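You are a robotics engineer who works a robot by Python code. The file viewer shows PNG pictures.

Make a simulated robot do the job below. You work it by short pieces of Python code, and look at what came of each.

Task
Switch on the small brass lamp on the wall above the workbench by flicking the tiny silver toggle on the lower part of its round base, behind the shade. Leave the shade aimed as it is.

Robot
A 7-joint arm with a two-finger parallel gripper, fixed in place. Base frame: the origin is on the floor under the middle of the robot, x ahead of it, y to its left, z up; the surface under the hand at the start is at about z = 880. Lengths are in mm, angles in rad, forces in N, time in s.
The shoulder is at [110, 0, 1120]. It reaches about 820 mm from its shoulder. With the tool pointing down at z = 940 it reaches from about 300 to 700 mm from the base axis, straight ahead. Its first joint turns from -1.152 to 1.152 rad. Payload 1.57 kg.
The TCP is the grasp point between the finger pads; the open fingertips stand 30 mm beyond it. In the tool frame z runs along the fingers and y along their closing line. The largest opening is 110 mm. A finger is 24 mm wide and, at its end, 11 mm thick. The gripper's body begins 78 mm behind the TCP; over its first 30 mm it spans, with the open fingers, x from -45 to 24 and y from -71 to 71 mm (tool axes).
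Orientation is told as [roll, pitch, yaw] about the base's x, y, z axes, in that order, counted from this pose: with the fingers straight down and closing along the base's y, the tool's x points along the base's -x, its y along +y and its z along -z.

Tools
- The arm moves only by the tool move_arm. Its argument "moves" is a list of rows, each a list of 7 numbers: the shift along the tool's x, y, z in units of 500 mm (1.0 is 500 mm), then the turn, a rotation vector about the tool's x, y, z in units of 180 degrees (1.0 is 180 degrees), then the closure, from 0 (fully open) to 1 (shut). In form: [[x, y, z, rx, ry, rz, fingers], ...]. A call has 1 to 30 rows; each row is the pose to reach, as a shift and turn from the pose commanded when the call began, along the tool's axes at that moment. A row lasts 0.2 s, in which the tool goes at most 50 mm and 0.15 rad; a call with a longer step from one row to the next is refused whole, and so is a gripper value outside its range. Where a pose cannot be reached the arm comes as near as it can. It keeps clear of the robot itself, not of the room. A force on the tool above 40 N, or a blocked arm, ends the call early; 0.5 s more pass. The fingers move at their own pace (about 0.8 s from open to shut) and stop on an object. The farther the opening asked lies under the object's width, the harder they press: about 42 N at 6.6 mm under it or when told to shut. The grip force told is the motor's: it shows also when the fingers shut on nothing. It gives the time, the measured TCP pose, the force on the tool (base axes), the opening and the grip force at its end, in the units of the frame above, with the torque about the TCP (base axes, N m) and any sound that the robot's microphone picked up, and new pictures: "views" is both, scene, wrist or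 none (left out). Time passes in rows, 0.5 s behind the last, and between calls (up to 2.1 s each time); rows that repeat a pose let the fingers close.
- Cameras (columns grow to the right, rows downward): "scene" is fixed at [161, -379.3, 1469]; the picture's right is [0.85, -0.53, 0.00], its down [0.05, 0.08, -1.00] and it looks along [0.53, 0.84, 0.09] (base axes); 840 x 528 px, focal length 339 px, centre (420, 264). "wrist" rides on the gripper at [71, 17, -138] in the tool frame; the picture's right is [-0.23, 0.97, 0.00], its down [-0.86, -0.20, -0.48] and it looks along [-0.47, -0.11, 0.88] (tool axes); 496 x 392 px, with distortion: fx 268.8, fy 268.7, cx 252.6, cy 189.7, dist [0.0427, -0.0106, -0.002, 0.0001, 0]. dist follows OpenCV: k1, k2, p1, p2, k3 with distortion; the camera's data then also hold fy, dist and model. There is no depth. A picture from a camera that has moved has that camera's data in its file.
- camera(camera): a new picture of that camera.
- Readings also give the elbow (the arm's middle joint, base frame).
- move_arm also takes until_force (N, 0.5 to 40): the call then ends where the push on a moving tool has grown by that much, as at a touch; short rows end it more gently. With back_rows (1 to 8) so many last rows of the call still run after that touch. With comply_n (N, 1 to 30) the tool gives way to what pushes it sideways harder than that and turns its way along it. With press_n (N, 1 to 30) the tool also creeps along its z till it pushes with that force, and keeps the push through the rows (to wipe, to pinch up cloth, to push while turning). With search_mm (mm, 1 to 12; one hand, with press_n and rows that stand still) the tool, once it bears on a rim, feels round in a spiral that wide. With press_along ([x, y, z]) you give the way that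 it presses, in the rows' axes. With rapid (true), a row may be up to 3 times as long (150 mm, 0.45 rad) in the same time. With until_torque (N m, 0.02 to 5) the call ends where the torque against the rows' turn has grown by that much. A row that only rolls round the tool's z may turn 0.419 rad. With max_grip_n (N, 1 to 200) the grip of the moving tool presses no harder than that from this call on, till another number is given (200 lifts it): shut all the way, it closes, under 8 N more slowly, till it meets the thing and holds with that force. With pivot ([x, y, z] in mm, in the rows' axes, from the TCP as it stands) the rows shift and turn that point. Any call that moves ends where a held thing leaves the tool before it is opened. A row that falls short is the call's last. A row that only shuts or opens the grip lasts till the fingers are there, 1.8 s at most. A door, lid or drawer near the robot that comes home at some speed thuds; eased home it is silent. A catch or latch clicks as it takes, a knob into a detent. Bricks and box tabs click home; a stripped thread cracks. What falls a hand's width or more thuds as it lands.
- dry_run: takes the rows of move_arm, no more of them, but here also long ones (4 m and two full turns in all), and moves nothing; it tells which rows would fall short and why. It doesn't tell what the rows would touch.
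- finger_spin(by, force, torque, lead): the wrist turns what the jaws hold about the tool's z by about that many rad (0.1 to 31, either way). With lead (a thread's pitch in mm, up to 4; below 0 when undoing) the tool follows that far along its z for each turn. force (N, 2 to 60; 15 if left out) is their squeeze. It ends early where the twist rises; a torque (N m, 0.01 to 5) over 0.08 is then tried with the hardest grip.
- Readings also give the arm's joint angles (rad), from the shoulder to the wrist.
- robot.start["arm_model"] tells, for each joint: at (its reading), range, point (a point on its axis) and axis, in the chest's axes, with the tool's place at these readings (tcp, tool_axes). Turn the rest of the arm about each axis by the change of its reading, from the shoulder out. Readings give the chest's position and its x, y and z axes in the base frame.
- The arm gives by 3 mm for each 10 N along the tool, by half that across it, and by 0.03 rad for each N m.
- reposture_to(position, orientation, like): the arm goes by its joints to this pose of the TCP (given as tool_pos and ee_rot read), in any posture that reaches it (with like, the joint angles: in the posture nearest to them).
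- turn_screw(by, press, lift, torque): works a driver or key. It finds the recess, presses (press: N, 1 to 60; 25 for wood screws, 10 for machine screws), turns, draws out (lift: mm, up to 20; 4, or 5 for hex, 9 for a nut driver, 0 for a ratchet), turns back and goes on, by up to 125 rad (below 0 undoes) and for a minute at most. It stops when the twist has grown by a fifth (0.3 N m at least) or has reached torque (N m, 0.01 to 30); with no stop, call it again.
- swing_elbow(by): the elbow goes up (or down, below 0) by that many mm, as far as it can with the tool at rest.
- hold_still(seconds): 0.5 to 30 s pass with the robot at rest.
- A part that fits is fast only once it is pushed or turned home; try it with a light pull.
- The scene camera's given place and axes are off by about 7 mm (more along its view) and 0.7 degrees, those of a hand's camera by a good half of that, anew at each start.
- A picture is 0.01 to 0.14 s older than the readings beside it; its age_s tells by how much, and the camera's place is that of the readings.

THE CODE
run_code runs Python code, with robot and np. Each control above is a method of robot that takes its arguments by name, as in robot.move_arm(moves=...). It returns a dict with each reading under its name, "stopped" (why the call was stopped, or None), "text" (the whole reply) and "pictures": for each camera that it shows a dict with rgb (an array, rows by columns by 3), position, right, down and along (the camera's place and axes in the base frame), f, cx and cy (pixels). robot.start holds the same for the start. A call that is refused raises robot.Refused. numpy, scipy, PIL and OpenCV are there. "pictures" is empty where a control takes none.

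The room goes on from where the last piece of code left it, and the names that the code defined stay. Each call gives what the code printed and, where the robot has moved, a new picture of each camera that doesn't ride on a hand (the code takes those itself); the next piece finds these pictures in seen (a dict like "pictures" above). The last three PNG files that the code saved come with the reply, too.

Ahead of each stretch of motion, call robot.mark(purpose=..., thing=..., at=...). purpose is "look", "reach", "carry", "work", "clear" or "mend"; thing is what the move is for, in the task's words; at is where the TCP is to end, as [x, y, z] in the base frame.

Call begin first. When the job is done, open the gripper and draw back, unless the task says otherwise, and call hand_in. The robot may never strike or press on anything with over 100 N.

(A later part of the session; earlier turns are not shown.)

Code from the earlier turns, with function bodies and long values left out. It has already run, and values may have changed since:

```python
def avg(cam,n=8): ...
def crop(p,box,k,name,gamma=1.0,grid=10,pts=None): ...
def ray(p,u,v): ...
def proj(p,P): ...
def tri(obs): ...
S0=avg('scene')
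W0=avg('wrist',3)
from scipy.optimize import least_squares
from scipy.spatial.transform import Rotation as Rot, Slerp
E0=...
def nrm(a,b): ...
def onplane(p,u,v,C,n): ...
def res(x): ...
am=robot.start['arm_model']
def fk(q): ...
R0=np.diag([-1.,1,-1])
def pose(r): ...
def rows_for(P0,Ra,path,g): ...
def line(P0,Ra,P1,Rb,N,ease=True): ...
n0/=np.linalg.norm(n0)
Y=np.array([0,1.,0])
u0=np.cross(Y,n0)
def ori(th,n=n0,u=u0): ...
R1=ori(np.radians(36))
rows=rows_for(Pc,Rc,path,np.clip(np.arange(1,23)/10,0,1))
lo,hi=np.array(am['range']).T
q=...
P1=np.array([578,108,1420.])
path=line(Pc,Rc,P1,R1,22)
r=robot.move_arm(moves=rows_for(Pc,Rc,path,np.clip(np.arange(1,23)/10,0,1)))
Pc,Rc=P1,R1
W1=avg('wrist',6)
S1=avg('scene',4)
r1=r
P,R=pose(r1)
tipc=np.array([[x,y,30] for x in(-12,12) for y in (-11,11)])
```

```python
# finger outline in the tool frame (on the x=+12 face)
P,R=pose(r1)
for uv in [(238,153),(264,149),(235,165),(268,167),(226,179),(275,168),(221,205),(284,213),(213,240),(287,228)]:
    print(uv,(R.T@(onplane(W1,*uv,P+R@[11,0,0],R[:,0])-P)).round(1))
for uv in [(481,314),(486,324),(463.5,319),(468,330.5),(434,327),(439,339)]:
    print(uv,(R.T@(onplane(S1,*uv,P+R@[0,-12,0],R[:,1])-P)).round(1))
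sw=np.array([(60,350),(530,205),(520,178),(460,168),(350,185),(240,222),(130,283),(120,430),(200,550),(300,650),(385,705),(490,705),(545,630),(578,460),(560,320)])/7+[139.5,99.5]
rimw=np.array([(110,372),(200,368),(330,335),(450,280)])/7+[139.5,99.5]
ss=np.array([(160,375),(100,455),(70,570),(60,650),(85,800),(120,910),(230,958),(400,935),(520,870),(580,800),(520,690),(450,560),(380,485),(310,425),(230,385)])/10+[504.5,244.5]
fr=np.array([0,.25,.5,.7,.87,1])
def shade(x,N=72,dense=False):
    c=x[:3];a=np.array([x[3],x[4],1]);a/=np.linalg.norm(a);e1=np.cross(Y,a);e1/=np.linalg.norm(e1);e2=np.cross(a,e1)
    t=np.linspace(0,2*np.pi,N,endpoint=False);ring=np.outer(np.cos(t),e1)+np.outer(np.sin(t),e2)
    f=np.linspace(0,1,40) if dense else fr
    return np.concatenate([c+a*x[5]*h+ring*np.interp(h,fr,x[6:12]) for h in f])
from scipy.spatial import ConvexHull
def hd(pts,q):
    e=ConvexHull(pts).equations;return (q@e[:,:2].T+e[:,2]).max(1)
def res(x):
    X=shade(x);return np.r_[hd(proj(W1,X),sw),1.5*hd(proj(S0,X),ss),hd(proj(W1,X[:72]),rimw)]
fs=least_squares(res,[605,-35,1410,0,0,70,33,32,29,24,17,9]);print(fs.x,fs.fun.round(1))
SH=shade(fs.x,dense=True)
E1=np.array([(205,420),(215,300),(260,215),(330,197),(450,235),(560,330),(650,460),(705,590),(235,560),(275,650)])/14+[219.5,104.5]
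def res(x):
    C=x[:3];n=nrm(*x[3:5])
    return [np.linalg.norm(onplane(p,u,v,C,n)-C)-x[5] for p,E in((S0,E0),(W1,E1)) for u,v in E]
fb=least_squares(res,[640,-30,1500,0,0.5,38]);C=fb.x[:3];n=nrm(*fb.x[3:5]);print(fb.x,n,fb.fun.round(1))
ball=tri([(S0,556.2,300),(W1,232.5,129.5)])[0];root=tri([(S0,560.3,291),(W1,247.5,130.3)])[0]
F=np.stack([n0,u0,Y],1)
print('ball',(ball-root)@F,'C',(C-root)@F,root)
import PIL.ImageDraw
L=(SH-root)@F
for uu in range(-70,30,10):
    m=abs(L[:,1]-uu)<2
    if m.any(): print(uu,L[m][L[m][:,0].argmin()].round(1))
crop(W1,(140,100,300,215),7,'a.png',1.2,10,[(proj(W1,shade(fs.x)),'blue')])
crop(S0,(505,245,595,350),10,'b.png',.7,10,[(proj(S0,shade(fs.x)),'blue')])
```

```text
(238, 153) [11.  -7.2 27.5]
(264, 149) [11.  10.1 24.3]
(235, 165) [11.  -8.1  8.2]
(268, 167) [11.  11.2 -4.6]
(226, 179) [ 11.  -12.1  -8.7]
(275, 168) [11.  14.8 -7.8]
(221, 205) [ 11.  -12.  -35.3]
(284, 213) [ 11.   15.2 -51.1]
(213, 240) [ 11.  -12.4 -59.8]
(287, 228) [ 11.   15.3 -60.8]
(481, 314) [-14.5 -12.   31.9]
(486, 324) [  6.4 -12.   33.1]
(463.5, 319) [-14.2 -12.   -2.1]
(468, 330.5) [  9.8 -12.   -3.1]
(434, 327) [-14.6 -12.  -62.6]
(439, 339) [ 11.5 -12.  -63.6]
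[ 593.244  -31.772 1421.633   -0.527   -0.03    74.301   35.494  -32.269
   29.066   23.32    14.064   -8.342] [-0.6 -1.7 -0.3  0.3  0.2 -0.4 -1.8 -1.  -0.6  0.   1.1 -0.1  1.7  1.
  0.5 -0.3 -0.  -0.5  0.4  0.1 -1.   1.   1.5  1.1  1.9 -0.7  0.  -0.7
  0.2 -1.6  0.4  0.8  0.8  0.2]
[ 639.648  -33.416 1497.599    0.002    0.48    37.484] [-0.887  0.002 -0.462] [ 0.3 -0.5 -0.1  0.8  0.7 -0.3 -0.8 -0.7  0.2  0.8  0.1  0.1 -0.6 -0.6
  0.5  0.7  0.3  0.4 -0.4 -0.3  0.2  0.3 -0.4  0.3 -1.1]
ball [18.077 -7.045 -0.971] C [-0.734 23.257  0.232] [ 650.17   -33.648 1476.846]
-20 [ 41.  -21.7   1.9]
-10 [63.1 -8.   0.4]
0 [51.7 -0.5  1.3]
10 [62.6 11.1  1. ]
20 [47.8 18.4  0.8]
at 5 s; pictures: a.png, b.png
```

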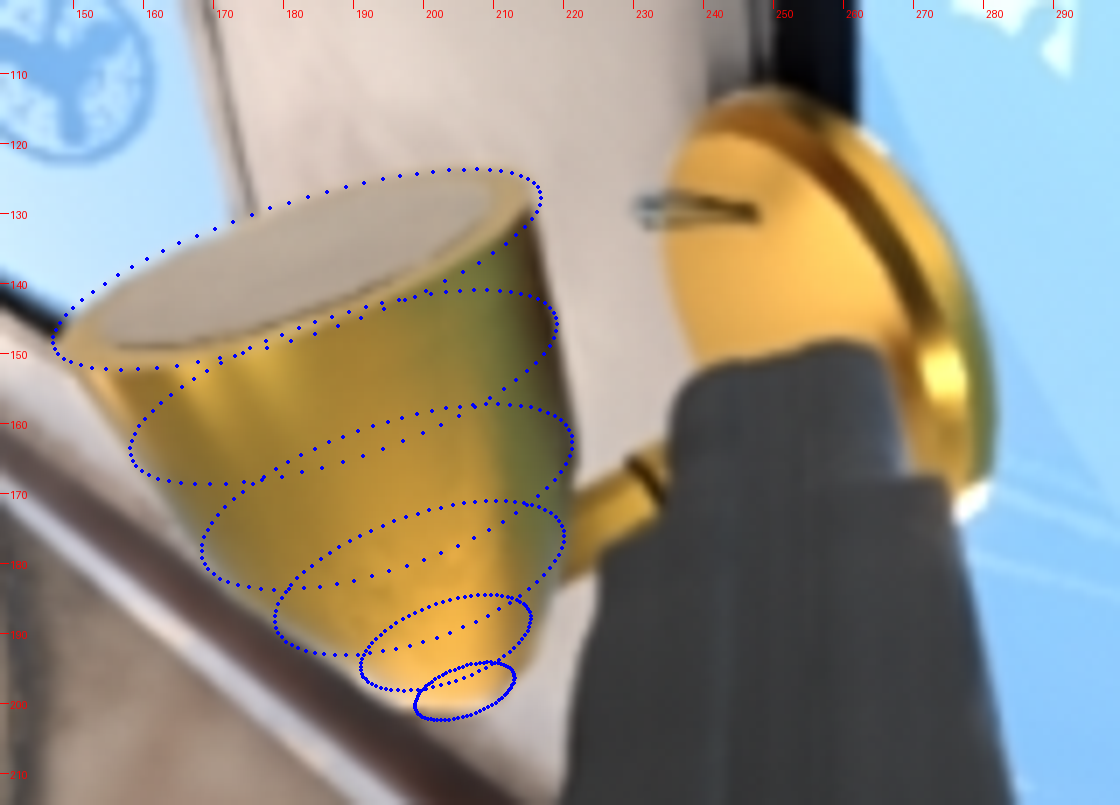

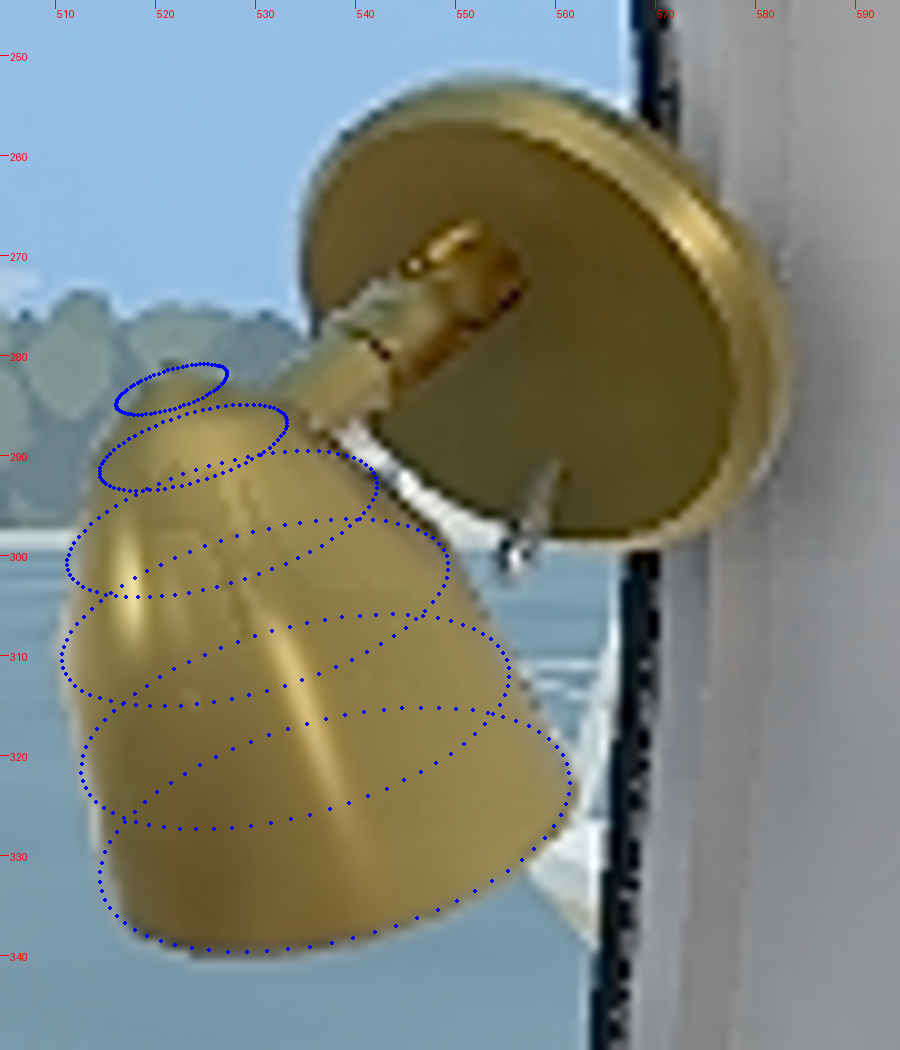

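```python
xs=fs.x.copy();xs[6:]=abs(xs[6:])+0.5;SH=shade(xs,120,dense=True)
for uv in [(83,269),(422,204),(45,319),(467,246)]:
    print(uv,(R.T@(onplane(W1,*uv,P+R@[0,0,-78],R[:,2])-P)).round(1))
n=nrm(0,np.radians(27.7));u=np.cross(Y,n);F=np.stack([n,u,Y],1)
print('ball',(ball-root)@F)
# base thickness from its back edge
for t in (8,10,12,14): print(t,[round(np.linalg.norm(onplane(p,*uv,C-n*t,n)-(C-n*t)),1) for p,uv in [(W1,(281.7,158)),(W1,(275,132)),(W1,(250,112)),(S0,(553,251.8)),(S0,(583.3,283)),(S0,(575,262))]])
def ori2(th,ph,ps):
    th,ph,ps=np.radians([th,ph,ps])
    a=-np.cos(ph)*Y+np.sin(ph)*u;z=np.cos(th)*a-np.sin(th)*n;x=-(np.cos(ph)*u+np.sin(ph)*Y)
    return np.stack([x,np.cross(z,x),z],1)@Rot.from_rotvec([0,0,ps]).as_matrix()
boxes=[([-12,-11,-6],[12,11,30]),([-12,-14,-78],[12,14,-6]),([-45,-71,-108],[24,71,-78])]
def clear(P,R):
    L=(SH-P)@R;ds=[];ns=[]
    for lo_,hi_ in boxes:
        q=np.maximum(np.array(lo_)-L,L-np.array(hi_));ds.append((np.linalg.norm(np.maximum(q,0),axis=1)+np.minimum(q.max(1),0)).min())
        cs=np.array([[a,b,c] for a in(lo_[0],hi_[0]) for b in(lo_[1],hi_[1]) for c in(lo_[2],hi_[2])])
        ns.append(((P+cs@R.T-root)@n).min())
    return np.array([min(ds),min(ns[:2]),ns[2]+11])
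for ps,bt in ((0,[-14.8,0,23]),(-90,[0,-13.8,23])):
  for ph in (0,20):
    for th in ((20,24,28) if ps==0 else (10,14,18)):
        Rr=ori2(th,ph,ps);Pp=ball-Rr@bt
        print(ps,ph,th,'shade,base,wall',np.min([clear(Pp+u*s,Rr) for s in (-6,0,5,11)],0).round(1),Pp.round(),(Rr.T@u).round(2))
```

```text
(83, 269) [ 23.  -46.9 -78. ]
(422, 204) [ 24.   51.1 -78. ]
(45, 319) [  5.2 -70.7 -78. ]
(467, 246) [  6.7  64.  -78. ]
ball [17.952 -7.357 -0.971]
8 [np.float64(42.9), np.float64(45.8), np.float64(42.0), np.float64(42.9), np.float64(41.2), np.float64(43.0)]
10 [np.float64(40.5), np.float64(42.9), np.float64(41.1), np.float64(42.0), np.float64(40.3), np.float64(41.4)]
12 [np.float64(38.3), np.float64(40.0), np.float64(40.6), np.float64(41.2), np.float64(39.4), np.float64(39.8)]
14 [np.float64(36.2), np.float64(37.1), np.float64(40.2), np.float64(40.4), np.float64(38.6), np.float64(38.2)]
0 0 20 shade,base,wall [ 4.2  5.2 -3.2] [ 638.  -13. 1445.] [-1.  0.  0.]
0 0 24 shade,base,wall [2.1 5.1 5.2] [ 636.  -14. 1445.] [-1. -0. -0.]
0 0 28 shade,base,wall [-0.   5.  13.7] [ 635.  -14. 1444.] [-1. -0.  0.]
0 20 20 shade,base,wall [ 1.   5.2 -3.2] [ 641.  -19. 1439.] [-0.94 -0.12  0.32]
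0 20 24 shade,base,wall [-1.2  5.1  5.2] [ 639.  -20. 1439.] [-0.94 -0.14  0.31]
0 20 28 shade,base,wall [-3.6  5.  13.7] [ 638.  -21. 1439.] [-0.94 -0.16  0.3 ]
-90 0 10 shade,base,wall [8.7 4.9 2.2] [ 641.  -12. 1448.] [-0. -1.  0.]
-90 0 14 shade,base,wall [7.7 4.6 9.7] [ 639.  -12. 1447.] [-0. -1.  0.]
-90 0 18 shade,base,wall [ 6.4  4.4 17.4] [ 638.  -13. 1446.] [-0. -1. -0.]
-90 20 10 shade,base,wall [7.3 4.9 2.2] [ 644.  -18. 1442.] [ 0.06 -0.94  0.34]
-90 20 14 shade,base,wall [5.7 4.6 9.7] [ 642.  -18. 1441.] [ 0.08 -0.94  0.33]
-90 20 18 shade,base,wall [ 3.9  4.4 17.4] [ 641.  -19. 1441.] [ 0.11 -0.94  0.33]
at 5 s; pictures: none, as the robot has not moved
```

```python
R2=ori2(15,0,-90)
Pin=ball-R2@[0,-13.8,23]-6*u
P2=Pin-48*R2[:,2]
path=line(Pc,Rc,P2,R2,15)
print(P2,Pin)
full=path+[(Pin,R2),(Pin+17*u,R2)]
print(robot.dry_run(moves=rows_for(Pc,Rc,full,1))['text'])
q=np.array(r1['joint angles']);Rp=Rc
for P,R in full:
    def f(x):
        p,Rr,_=fk(x);return np.r_[(p-P),300*Rot.from_matrix(R.T@Rr).as_rotvec(),3*(x-q)]
    q=least_squares(f,q,bounds=(lo,hi)).x
    p,_,pts=fk(q);print(q.round(2),pts[3].round(),((pts[5]-root)@F).round(),clear(P,R).round(1),round(Rot.from_matrix(Rp.T@R).magnitude(),3));Rp=R
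```

```text
[ 630.63    33.962 1435.914] [ 641.629  -12.402 1441.689]
would fall short: row 13, 14, 15, 16, 17 (row 13: the arm is stretched; short by 7.0 mm and 0.105 rad; no clear posture reaches the last pose from here; it does with the tool turned by [-0.122, 0.0, 0.227] rad about the base axes)
[-0.67  0.58  0.03  1.4  -1.79  1.8   2.3 ] [ 271.  129. 1386.] [226. -17. 332.] [70.5 61.8 85.6] 0.054
[-0.67  0.58  0.03  1.38 -1.78  1.79  2.21] [ 272.  129. 1386.] [221. -15. 331.] [66.7 58.8 79. ] 0.075
[-0.66  0.59  0.02  1.34 -1.76  1.78  2.1 ] [ 275.  129. 1384.] [214. -12. 329.] [62.  55.2 71.1] 0.094
[-0.65  0.6   0.02  1.3  -1.74  1.77  1.97] [ 278.  129. 1382.] [205.  -9. 327.] [56.3 51.1 62.5] 0.111
[-0.64  0.62  0.01  1.24 -1.72  1.77  1.81] [ 283.  130. 1378.] [195.  -7. 324.] [50.1 46.7 53.6] 0.125
[-0.63  0.64  0.01  1.17 -1.7   1.76  1.64] [ 289.  132. 1373.] [184.  -5. 322.] [43.6 42.2 45.1] 0.136
[-0.62  0.67 -0.    1.08 -1.69  1.76  1.46] [ 298.  134. 1366.] [172.  -5. 319.] [37.1 37.8 37.7] 0.143
[-0.61  0.71 -0.01  0.99 -1.67  1.77  1.27] [ 307.  137. 1356.] [159.  -6. 316.] [30.8 33.7 31.6] 0.145
[-0.59  0.76 -0.02  0.87 -1.66  1.77  1.07] [ 319.  140. 1344.] [147.  -7. 313.] [25.3 29.9 27.1] 0.143
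[-0.58  0.82 -0.04  0.74 -1.66  1.77  0.86] [ 332.  144. 1329.] [135. -10. 310.] [20.8 26.6 24.3] 0.136
[-0.56  0.9  -0.06  0.55 -1.66  1.77  0.64] [ 349.  148. 1306.] [125. -14. 307.] [17.5 23.7 22.8] 0.125
[-0.55  0.98 -0.13  0.38 -1.62  1.75  0.44] [ 363.  152. 1284.] [119. -18. 302.] [15.5 21.4 22.4] 0.111
[-0.55  0.99 -0.18  0.37 -1.58  1.74  0.35] [ 365.  150. 1281.] [116. -22. 297.] [14.3 19.5 22.7] 0.094
[-0.54  1.   -0.19  0.37 -1.57  1.74  0.28] [ 367.  148. 1280.] [114. -26. 293.] [13.6 18.  23.4] 0.075
[-0.53  1.   -0.2   0.37 -1.57  1.74  0.23] [ 369.  147. 1279.] [113. -28. 291.] [13.3 17.  24. ] 0.054
[-0.44  0.98 -0.18  0.37 -1.57  1.67  0.23] [ 378.  122. 1284.] [ 94. -28. 247.] [ 7.4  4.5 11.6] 0.0
[-0.45  0.95 -0.19  0.37 -1.57  1.67  0.2 ] [ 373.  122. 1292.] [ 95. -11. 247.] [ 7.5  4.5 11.6] 0.0
at 5 s; pictures: scene
```

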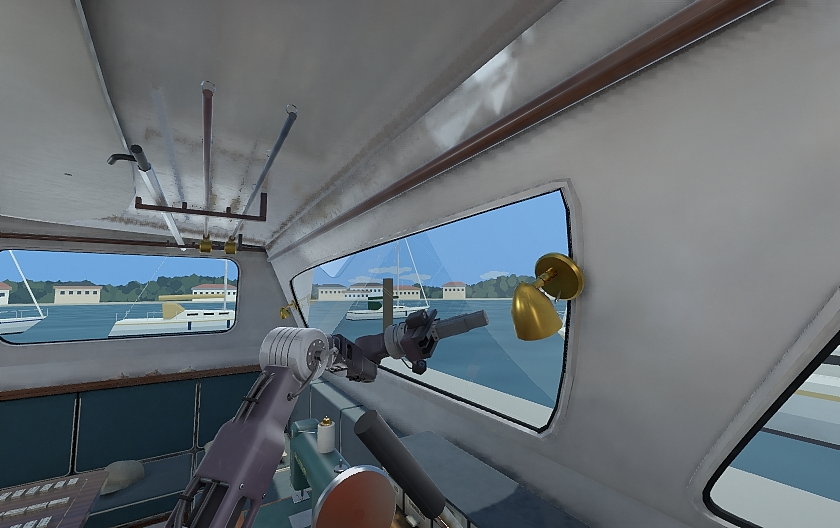

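```python
for th,ph in ((19,0),(20,5),(21,0),(23,0)):
    R2=ori2(th,ph,-90)
    Pin=ball-R2@[0,-13.8,23]-6*u
    P2=Pin-45*R2[:,2]
    full=line(Pc,Rc,P2,R2,15)+[(Pin,R2),(Pin+17*u,R2)]
    print(th,ph,robot.dry_run(moves=rows_for(Pc,Rc,full,1))['text'])
    q=np.array(r1['joint angles'])
    for i,(P,R) in enumerate(full):
        def f(x):
            p,Rr,_=fk(x);return np.r_[(p-P),300*Rot.from_matrix(R.T@Rr).as_rotvec(),3*(x-q)]
        q=least_squares(f,q,bounds=(lo,hi)).x
        if i>13: print('  ',q.round(2),clear(P,R).round(1))
```

```text
19 0 every row is in reach
   [-0.52  0.88 -0.08  0.65 -1.67  1.74  0.39] [ 9.2 19.  33.9]
   [-0.44  0.83 -0.08  0.72 -1.67  1.66  0.43] [ 6.   4.3 19.3]
   [-0.45  0.81 -0.08  0.7  -1.67  1.66  0.38] [ 6.1  4.3 19.3]
20 5 every row is in reach
   [-0.52  0.85 -0.12  0.79 -1.7   1.74  0.47] [ 8.  19.7 36.6]
   [-0.44  0.82 -0.12  0.83 -1.71  1.66  0.49] [ 5.4  4.3 21.2]
   [-0.45  0.79 -0.13  0.82 -1.71  1.66  0.45] [ 4.9  4.3 21.2]
21 0 every row is in reach
   [-0.53  0.79 -0.08  0.84 -1.67  1.72  0.49] [ 7.8 20.4 39.3]
   [-0.45  0.76 -0.08  0.87 -1.68  1.64  0.51] [ 5.2  4.2 23.1]
   [-0.45  0.74 -0.08  0.85 -1.68  1.64  0.47] [ 5.3  4.2 23.1]
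23 0 every row is in reach
   [-0.54  0.73 -0.08  0.98 -1.68  1.71  0.57] [ 6.4 21.8 44.6]
   [-0.45  0.71 -0.09  0.99 -1.69  1.61  0.57] [ 4.4  4.2 27. ]
   [-0.46  0.69 -0.09  0.97 -1.69  1.61  0.53] [ 4.5  4.2 27. ]
at 5 s; pictures: scene
```

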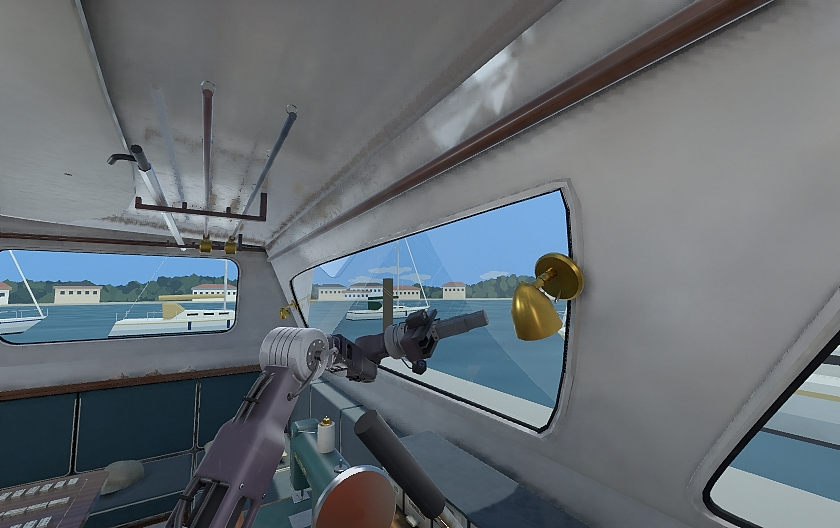

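```python
R2=ori2(19.5,0,-90)
Pin=ball-R2@[0,-13.8,23]-6*u
P2=Pin-48*R2[:,2]-3*n
path=line(Pc,Rc,P2,R2,15)
print(np.min([clear(*p) for p in path],0))
robot.mark(purpose='reach',thing='tiny silver toggle on the lamp base',at=P2.tolist())
r2=robot.move_arm(moves=rows_for(Pc,Rc,path,1))
print(r2['text'])
Pc,Rc=P2,R2
P,R=pose(r2);print(P-Pc,Rot.from_matrix(Rc.T@R).as_rotvec())
W2=avg('wrist',6);S2=avg('scene',6)
crop(W2,(0,0,496,392),2,'a.png',0.9,50)
crop(W2,(160,90,320,230),7,'b.png',1.0,10,[(proj(W2,[ball,root]),'red')])
crop(S2,(470,245,595,350),8,'c.png',0.7,10)
```

```text
[12.14  17.326 30.713]
clock: 8.3
tool_pos: [627.1, 30.4, 1433.9]
ee_rot: [-1.743, -0.455, 0.382]
force: [-0.4, 0.5, -1.0]
wrist_torque: [-0.01, -0.01, 0.0]
gripper_width: 0.3
gripper_force: 32.2
joint angles: [-0.539, 0.869, -0.117, 0.672, -1.644, 1.726, 0.403]
elbow: [347.8, 137.1, 1317.0]
joints allow a turn about the tool's z of: [2.618, -3.316]
chest position: [110.0, 0.2, 1119.2]
chest axes: [[1.0, 0.0, 0.0], [0.0, 1.0, 0.0], [0.0, 0.0, 1.0]]
[-1.472 -1.909 -0.933] [-0.002 -0.001  0.002]
at 8 s; pictures: scene, a.png, b.png, c.png
```

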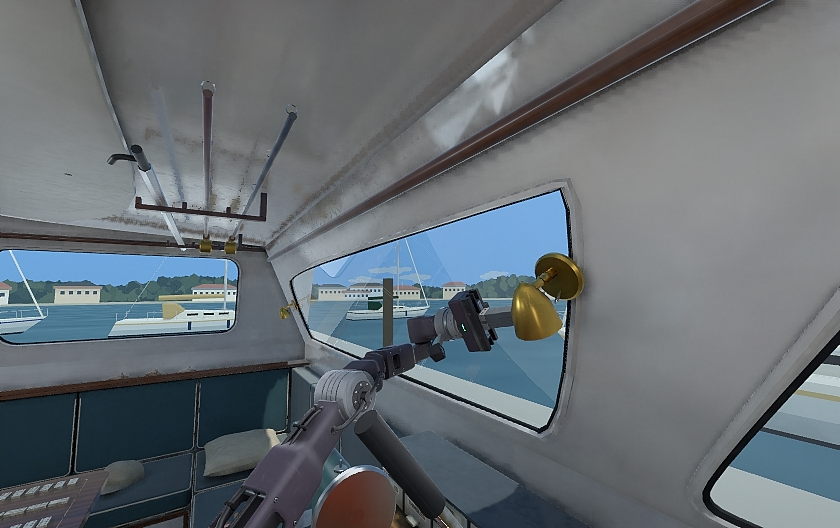

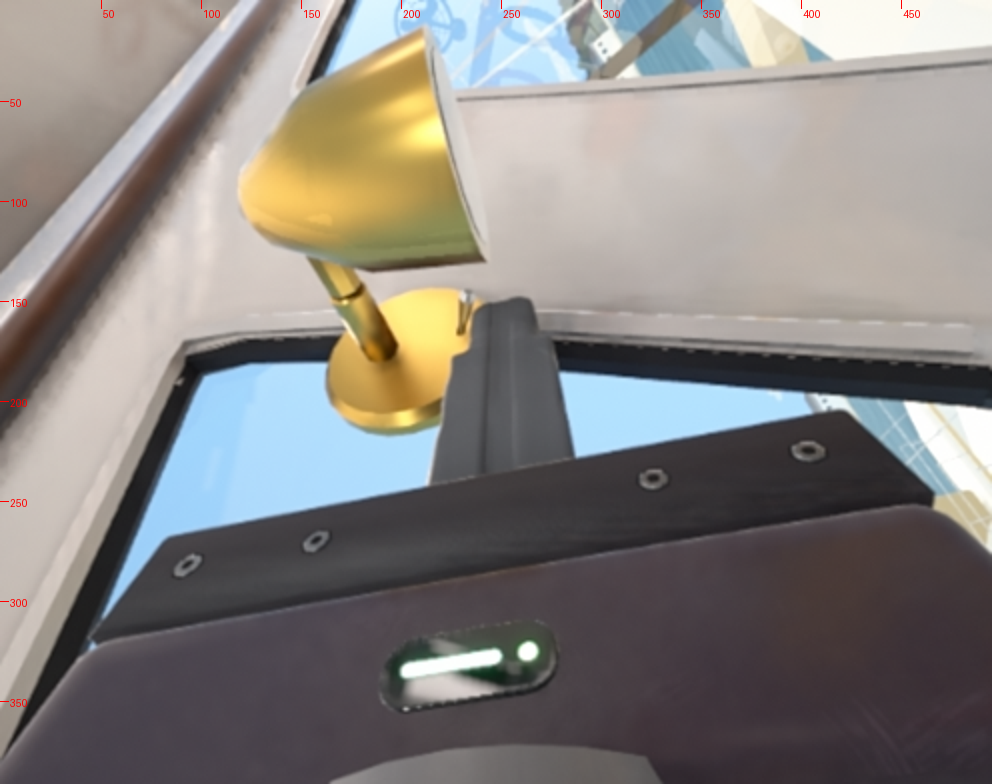

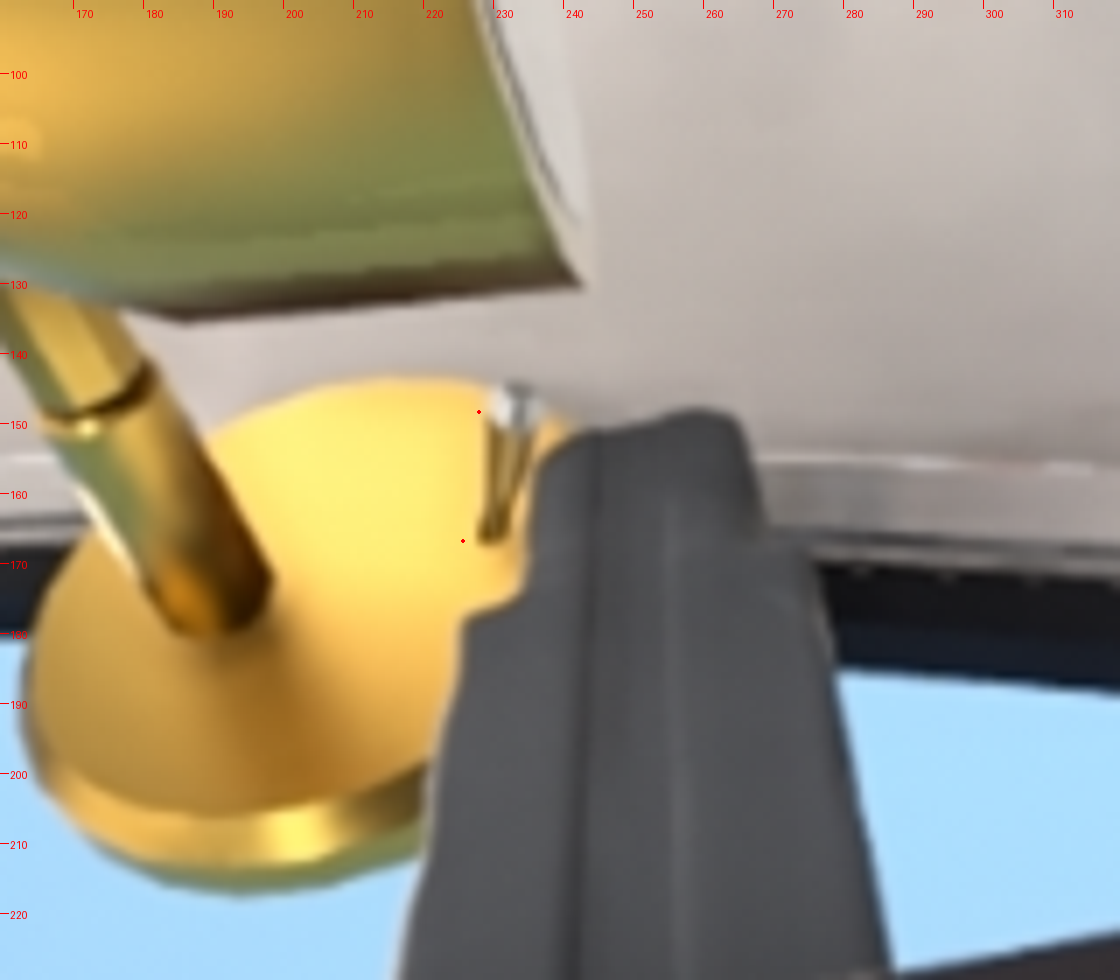

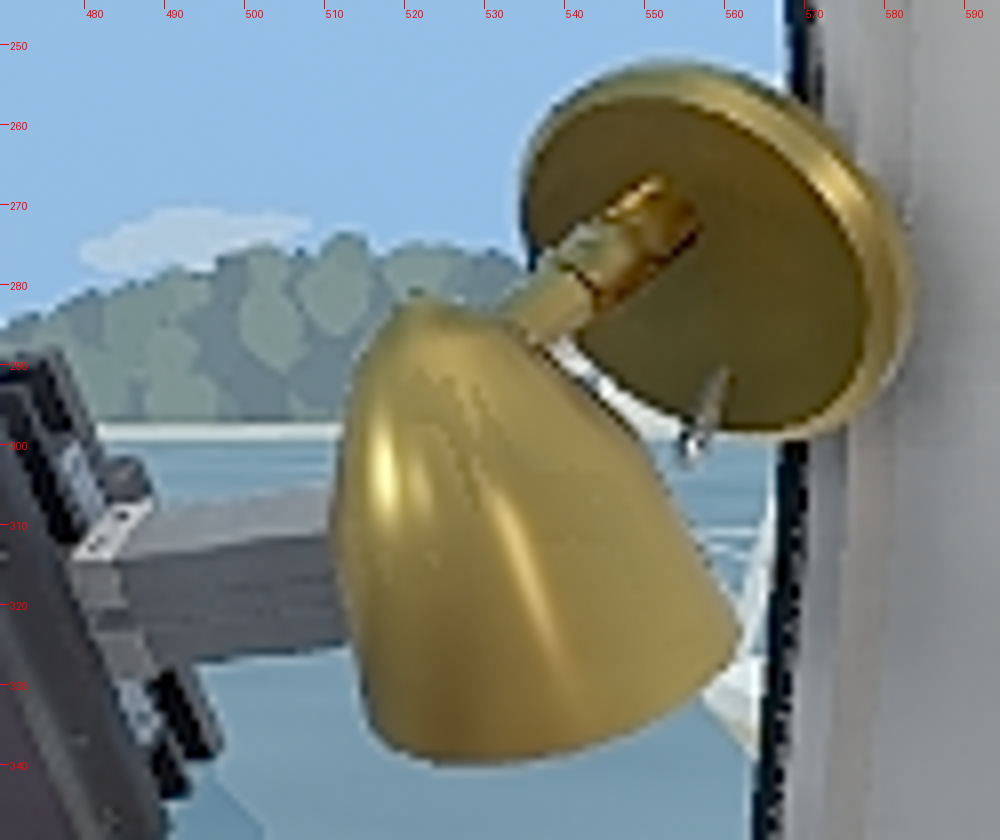

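```python
poses={'0':pose(robot.start),'1':pose(r1),'2':pose(r2)};Ws={'0':W0,'1':W1,'2':W2}
for k in Ws:
    P,R=poses[k];print(k,R.T@(Ws[k]['position']-P),R.T@Ws[k]['along'],R.T@Ws[k]['right'])
print('wrist only',tri([(W1,232.3,129.5),(W2,233.2,147.7)]),tri([(W1,247.5,130.3),(W2,230,166)]))
crop(W0,(130,110,400,250),4,'a.png',1,10)
crop(W2,(110,5,260,150),7,'b.png',1,10,[(proj(W2,shade(xs)),'blue')])
crop(W2,(215,135,285,190),14,'c.png',1,5)
```

```text
0 [  71.439   18.    -139.429] [-0.467 -0.108  0.878] [-0.227  0.974 -0.001]
1 [  70.298   16.494 -138.766] [-0.465 -0.109  0.878] [-0.225  0.974  0.001]
2 [  68.881   16.869 -139.689] [-0.464 -0.11   0.879] [-0.228  0.974  0.002]
wrist only (array([ 633.954,  -23.852, 1454.338]), [array([-1. , -0.9]), array([-1.3,  1.4])]) (array([ 647.311,  -26.126, 1470.765]), [array([-1. , -1.1]), array([-1.4,  1.4])])
at 8 s; pictures: a.png, b.png, c.png
```

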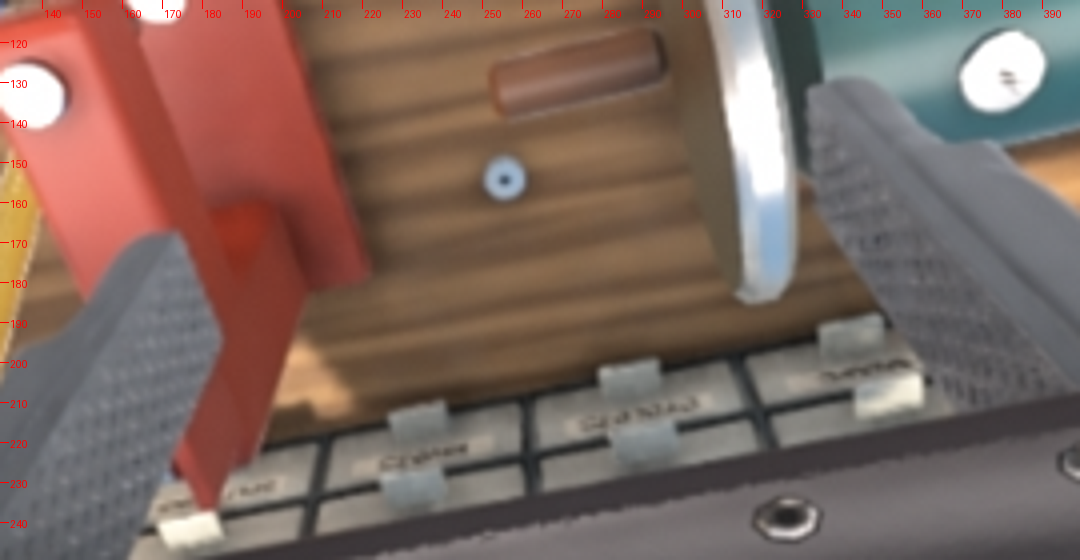

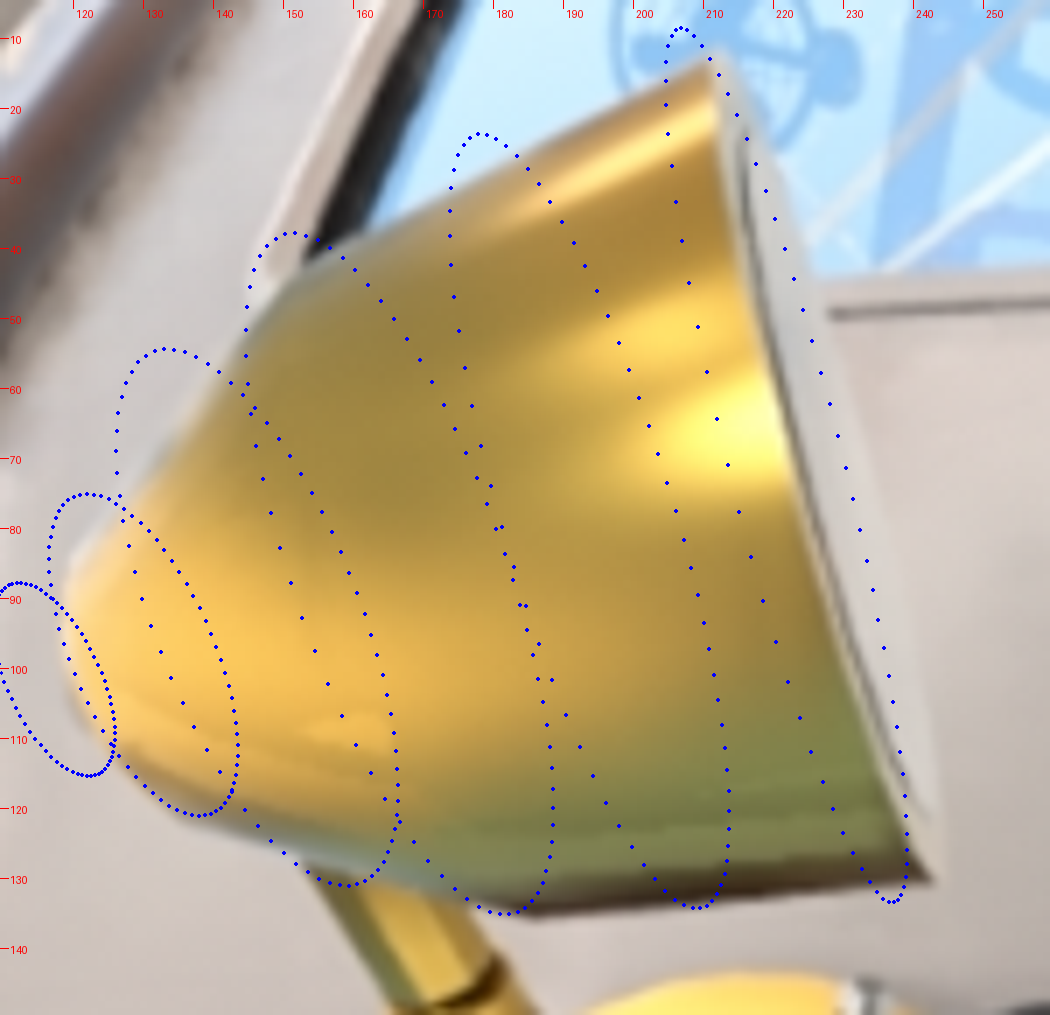

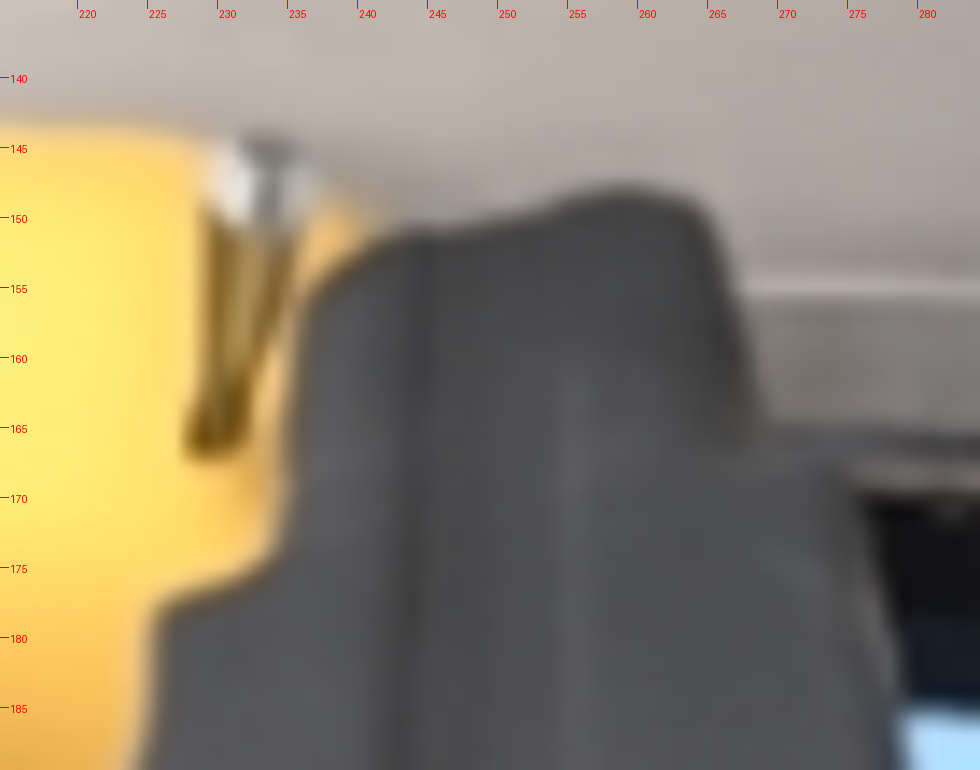

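```python
cmd={'0':pose(robot.start),'1':(P1,R1),'2':(P2,R2)}
Mw=Rot.from_matrix([poses[k][1].T@np.stack([Ws[k][a] for a in('right','down','along')],1) for k in Ws]).mean().as_matrix()
tw=np.array([71,17,-138.4])
best={}
for k in Ws:
    Rk=Rot.from_matrix([poses[k][1],np.stack([Ws[k][a] for a in('right','down','along')],1)@Mw.T]).mean().as_matrix()
    Pk=Ws[k]['position']-Rk@tw
    best[k]=((poses[k][0]+Pk)*0.4+0.2*cmd[k][0],Rk);print(k,poses[k][0],Pk,cmd[k][0])
def mk(p,pos,M): return dict(p,position=pos,right=M[:,0],down=M[:,1],along=M[:,2])
Ms=np.stack([S0[a] for a in('right','down','along')],1)
sw2=np.array([(715,48),(500,160),(310,260),(235,355),(150,470),(65,580),(75,700),(115,760),(220,830),(400,888),(530,920),(740,900),(935,882)])/7+[109.5,4.5]
rimw2=np.array([(725,200),(765,400),(825,600),(880,770)])/7+[109.5,4.5]
E2=np.array([(210,440),(300,393),(400,378),(480,385),(70,545),(35,650),(55,745),(130,800),(230,815),(340,795),(420,760)])/7+[159.5,89.5]
def unpack(x):
    wm=(tw+x[0:3],Mw@Rot.from_rotvec(x[3:6]).as_matrix())
    Sc=mk(S0,S0['position']+Ms@x[6:9],Ms@Rot.from_rotvec(x[9:12]).as_matrix())
    ps={};Wc={}
    for i,k in enumerate('012'):
        P=best[k][0]+x[12+6*i:15+6*i];R=best[k][1]@Rot.from_rotvec(x[15+6*i:18+6*i]).as_matrix()
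        ps[k]=(P,R);Wc[k]=mk(Ws[k],P+R@wm[0],R@wm[1])
    return wm,Sc,ps,Wc
def res(x):
    wm,Sc,ps,Wc=unpack(x);Wt=mk(W0,*wm)
    o=[x[0:3]/2.5,x[3:6]/.005,x[6:9]/[4,4,8],x[9:12]/.008,x[12:30]/np.tile([.6]*3+[.0015]*3,3)]
    b,ro,Cc=x[30:33],x[33:36],x[36:39];nn=nrm(*x[39:41]);rad=x[41];sh=x[42:54];hw,yb,ys,zs=x[54:58]
    for X,obs in((b,[(Sc,556.2,300),(Wc['1'],232.3,129.5),(Wc['2'],233.2,147.7)]),(ro,[(Sc,560.3,291.3),(Wc['1'],247,130.2),(Wc['2'],230,165.7)]),(x[58:61],[(Sc,541,281.3),(Wc['1'],230,171.5),(Wc['2'],173.3,144.5)])):
        for p,a,c in obs:o.append((proj(p,X)[0]-[a,c])/(.6 if X is b or X is ro else 2))
    for p,E in((Sc,E0),(Wc['1'],E1),(Wc['2'],E2)):
        o.append([(np.linalg.norm(onplane(p,a,c,Cc,nn)-Cc)-rad)/1.3 for a,c in E])
    o.append([(ro-Cc)@nn/.7])
    X=shade(sh)
    o+=[hd(proj(Wc['1'],X),sw)/1.5,hd(proj(Sc,X),ss)/1.2,hd(proj(Wc['1'],X[:72]),rimw)/1.5,hd(proj(Wc['2'],X),sw2)/1.5,hd(proj(Wc['2'],X[:72]),rimw2)/1.5]
    o.append((proj(Wt,[[hw,-55,30],[-hw,-55,30],[hw,55,30],[-hw,55,30],[12,-ys,zs],[12,ys,zs]])-[(173.5,167.5),(184.5,193),(331.5,132),(332.5,158),(225.5,178),(275,168)]).ravel()/1.2)
    o.append((proj(Wt,[[24,-yb,-78],[24,yb,-78]])-[(83,269),(422,204)]).ravel()/5)
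    P,R=ps['1'];o.append((proj(Sc,P+np.array([[-hw,-9,30],[hw,-9,30],[-hw,9,30],[hw,9,30]])@R.T)-[(481,314),(486,324.3),(482.3,309),(487.8,319.5)]).ravel()/1.)
    P,R=ps['0'];o.append((proj(Sc,P+np.array([[0,55,30]])@R.T)-[(329.5,405)]).ravel()/1.)
    return np.concatenate(o)
x0=np.r_[np.zeros(30),ball,root,C,0,.48,37.5,xs,10,49,13.5,-8,C+12*u+30*n]
ba=least_squares(res,x0,x_scale='jac');x=ba.x
cov=np.linalg.pinv(ba.jac.T@ba.jac);sd=np.sqrt(np.diag(cov))
print('rms',np.sqrt(np.mean(ba.fun**2)));print('wrist',x[:6],'scene',x[6:12]);print('ball',x[30:33],sd[30:33],'root',x[33:36],'base',x[36:42]);print('shade',x[42:54],'fing',x[54:58])
wm,Sc,ps,Wc=unpack(x);P,R=ps['2'];print('pose2',P,P-Pc,'ball in tool',R.T@(x[30:33]-P),'root',R.T@(x[33:36]-P))
print((x[30:33]-x[33:36])@F,(x[42:45]-x[33:36])@F);print(ba.fun[30:48].round(1),ba.fun[-26:].round(1))
Wt=mk(W0,*wm)
for uv in [(236,157),(234.5,172),(265,150),(269,164)]: print(uv,[onplane(Wt,*uv,np.array([a,0,0]),np.array([1.,0,0])).round(1) for a in (10,0)])
```

```text
0 [ 332.6  106.1 1326. ] [ 332.27   107.199 1327.072] [ 332.6  106.1 1326. ]
1 [ 576.9  109.6 1419.9] [ 576.016  109.602 1420.221] [ 578.  108. 1420.]
2 [ 627.1   30.4 1433.9] [ 628.292   32.243 1434.8  ] [ 628.572   32.309 1434.833]
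code13:41: RuntimeWarning: invalid value encountered in sqrt
  cov=np.linalg.pinv(ba.jac.T@ba.jac);sd=np.sqrt(np.diag(cov))
rms 0.5247841701457224
wrist [ 1.695 -1.105 -5.1   -0.     0.     0.007] scene [-1.132 -1.091 -0.411 -0.005  0.     0.002]
ball [ 637.605  -33.68  1459.089] [0.894 1.393 0.898] root [ 649.869  -33.022 1474.248] base [ 639.2    -32.736 1495.21     0.001    0.483   37.631]
shade [ 592.679  -31.005 1418.473   -0.498   -0.021   72.274   35.228   30.827
   30.362   23.974    0.842   11.48 ] fing [10.196 52.417 13.98  -9.07 ]
pose2 [ 627.47    31.598 1434.772] [-1.102 -0.711 -0.061] ball in tool [  2.667 -16.917  68.278] root [-14.445 -24.609  73.631]
[17.905 -7.722 -0.658] [ 76.562 -22.799   2.017]
[ 0.2  0.8  0.5 -0.1 -0.4 -0.1  0.1 -0.4  0.3 -0.2  0.1 -0.1 -0.3 -0.1
  0.7 -0.5 -0.2 -0.5] [ 0.6  0.6  0.  -0.1  0.5  0.2  1.9  2.1 -0.4  0.3 -0.5 -0.3 -0.6 -0.8
 -0.5 -0.9  0.9  0.3  0.1 -0.2  0.8  0.9 -0.6 -0.  -0.4  0.1]
(236, 157) [array([ 10. , -10. ,  25.5]), array([  0. , -14.2,  52.5])]
(234.5, 172) [array([10. , -9.7,  1.4]), array([  0. , -13.8,  24.5])]
(265, 150) [array([10. ,  9.9, 26.3]), array([ 0. ,  8.9, 53.4])]
(269, 164) [array([10. , 11.2,  2. ]), array([ 0. , 10.4, 25.2])]
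at 8 s; pictures: none, as the robot has not moved
```

```python
ball,root=x[30:33].copy(),x[33:36].copy()
xs2=np.r_[x[42:48],35.5,33,30.5,24,16,11];SH=shade(xs2,120,dense=True)
P3=ball-R2@[0.3,-19,23]+np.array([0.5,0.3,0])
path=line(Pc,Rc,P3,R2,10,ease=False)
print(np.min([clear(*p) for p in path],0),R2.T@(P3-Pc))
robot.mark(purpose='reach',thing='tiny silver toggle on the lamp base',at=P3.tolist())
r3=robot.move_arm(moves=rows_for(Pc,Rc,path,1),until_force=4)
print(r3['text'],r3['stopped'])
if not r3['stopped']: Pc=P3
P,R=pose(r3);print(P-P3,R.T@(ball-P))
W3=avg('wrist',6);S3=avg('scene',6)
W3c=mk(W3,P+R@wm[0],R@wm[1])
tip=np.array([[a,b,30] for a in(-10,10) for b in (-10,10)])
crop(W3,(130,70,330,250),5,'a.png',1.0,10,[(proj(W3c,[ball,root]),'red')])
crop(S3,(505,245,595,350),10,'b.png',0.7,10,[(proj(Sc,P+tip@R.T),'red')])
```

```text
[ 7.732  3.531 19.475] [ 3.043  1.956 45.502]
clock: 10.6
tool_pos: [639.5, -10.8, 1437.9]
ee_rot: [-1.745, -0.457, 0.382]
force: [0.9, -0.7, 0.3]
wrist_torque: [-0.03, 0.0, -0.02]
gripper_width: 0.3
gripper_force: 32.4
joint angles: [-0.461, 0.803, -0.122, 0.798, -1.637, 1.644, 0.478]
elbow: [344.6, 111.9, 1334.1]
joints allow a turn about the tool's z of: [2.443, -3.491]
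chest position: [110.0, 0.2, 1119.2]
chest axes: [[1.0, 0.0, 0.0], [0.0, 1.0, 0.0], [0.0, 0.0, 1.0]] None
[-0.89   0.799 -0.929] [ -0.118 -19.64   24.296]
at 11 s; pictures: scene, a.png, b.png
```

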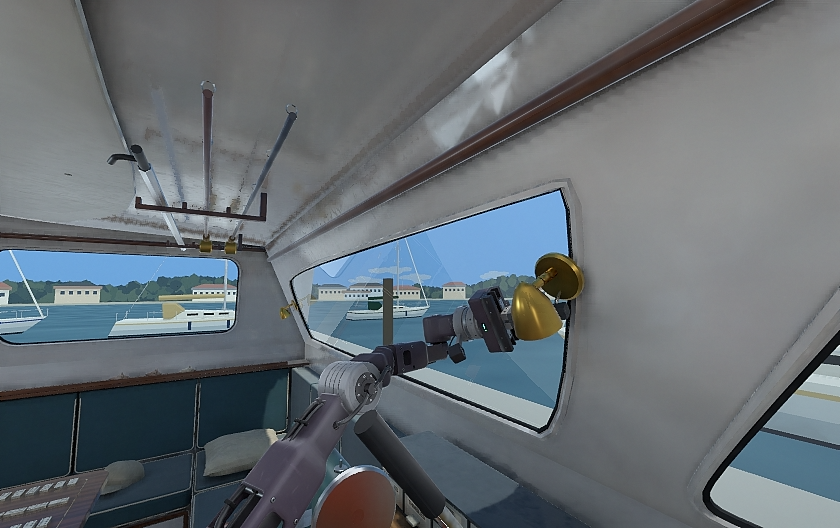

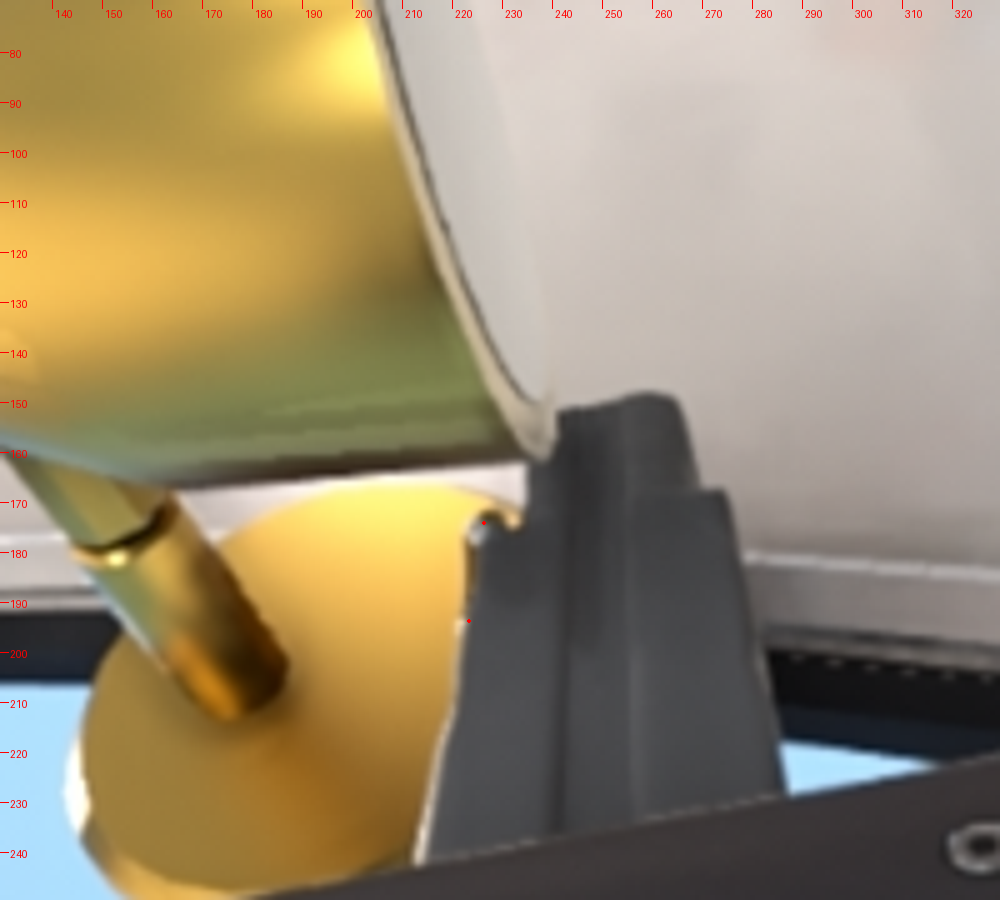

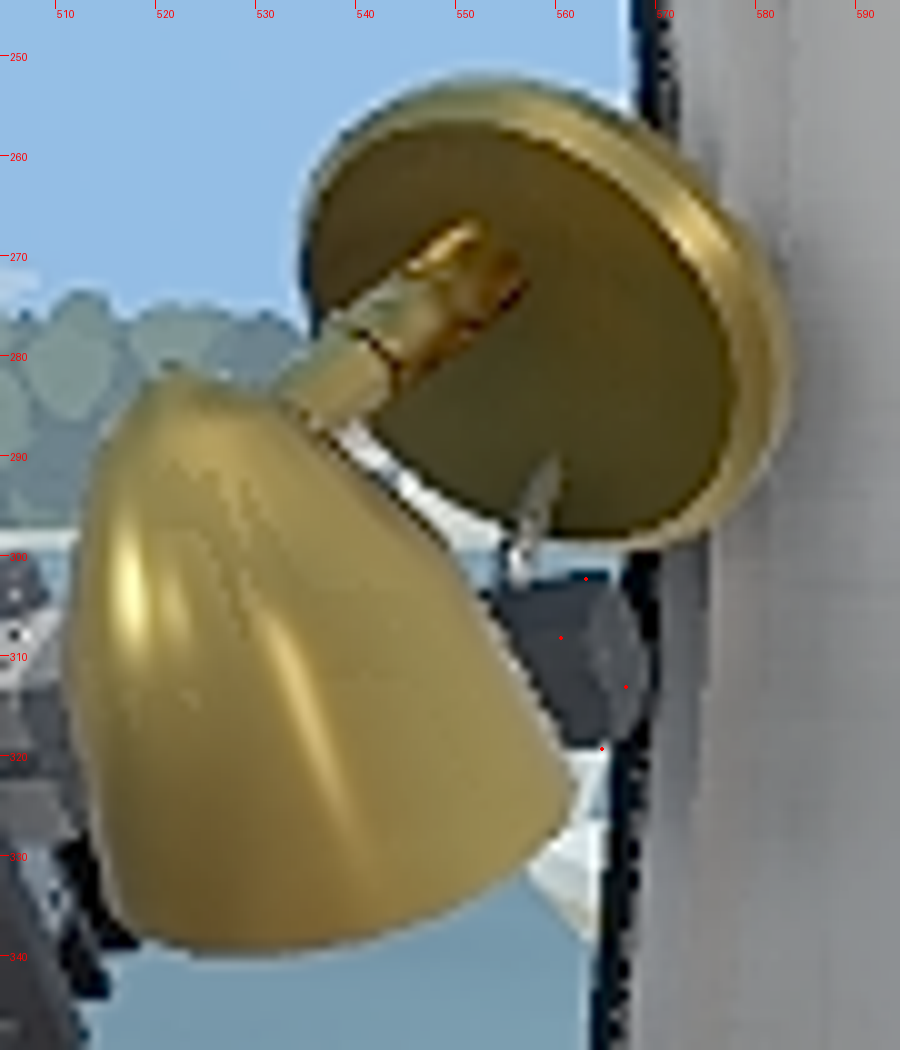

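```python
P4=Pc+16*u
robot.mark(purpose='work',thing='tiny silver toggle on the lamp base',at=P4.tolist())
r4=robot.move_arm(moves=rows_for(Pc,Rc,line(Pc,Rc,P4,R2,7),1),until_force=8)
print(r4['text'],r4['stopped'])
P,R=pose(r4);print((P-P3)@F)
Pc=P4 if not r4['stopped'] else P
W4=avg('wrist',4);S4=avg('scene',4)
crop(W4,(60,0,360,270),3,'a.png',1.0,20)
crop(S4,(505,245,595,350),10,'b.png',0.7,10)
```

```text
clock: 12.5
tool_pos: [631.4, -12.1, 1450.6]
ee_rot: [-1.745, -0.457, 0.383]
force: [-0.9, 0.8, -0.8]
wrist_torque: [-0.01, 0.03, 0.04]
gripper_width: 0.3
gripper_force: 32.0
joint angles: [-0.469, 0.78, -0.127, 0.785, -1.639, 1.644, 0.443]
elbow: [341.3, 111.3, 1340.3]
joints allow a turn about the tool's z of: [2.618, -3.316]
chest position: [110.0, 0.2, 1119.2]
chest axes: [[1.0, 0.0, 0.0], [0.0, 1.0, 0.0], [0.0, 0.0, 1.0]]
heard: click None
[ 2.488 14.601 -0.501]
at 13 s; pictures: scene, a.png, b.png
```

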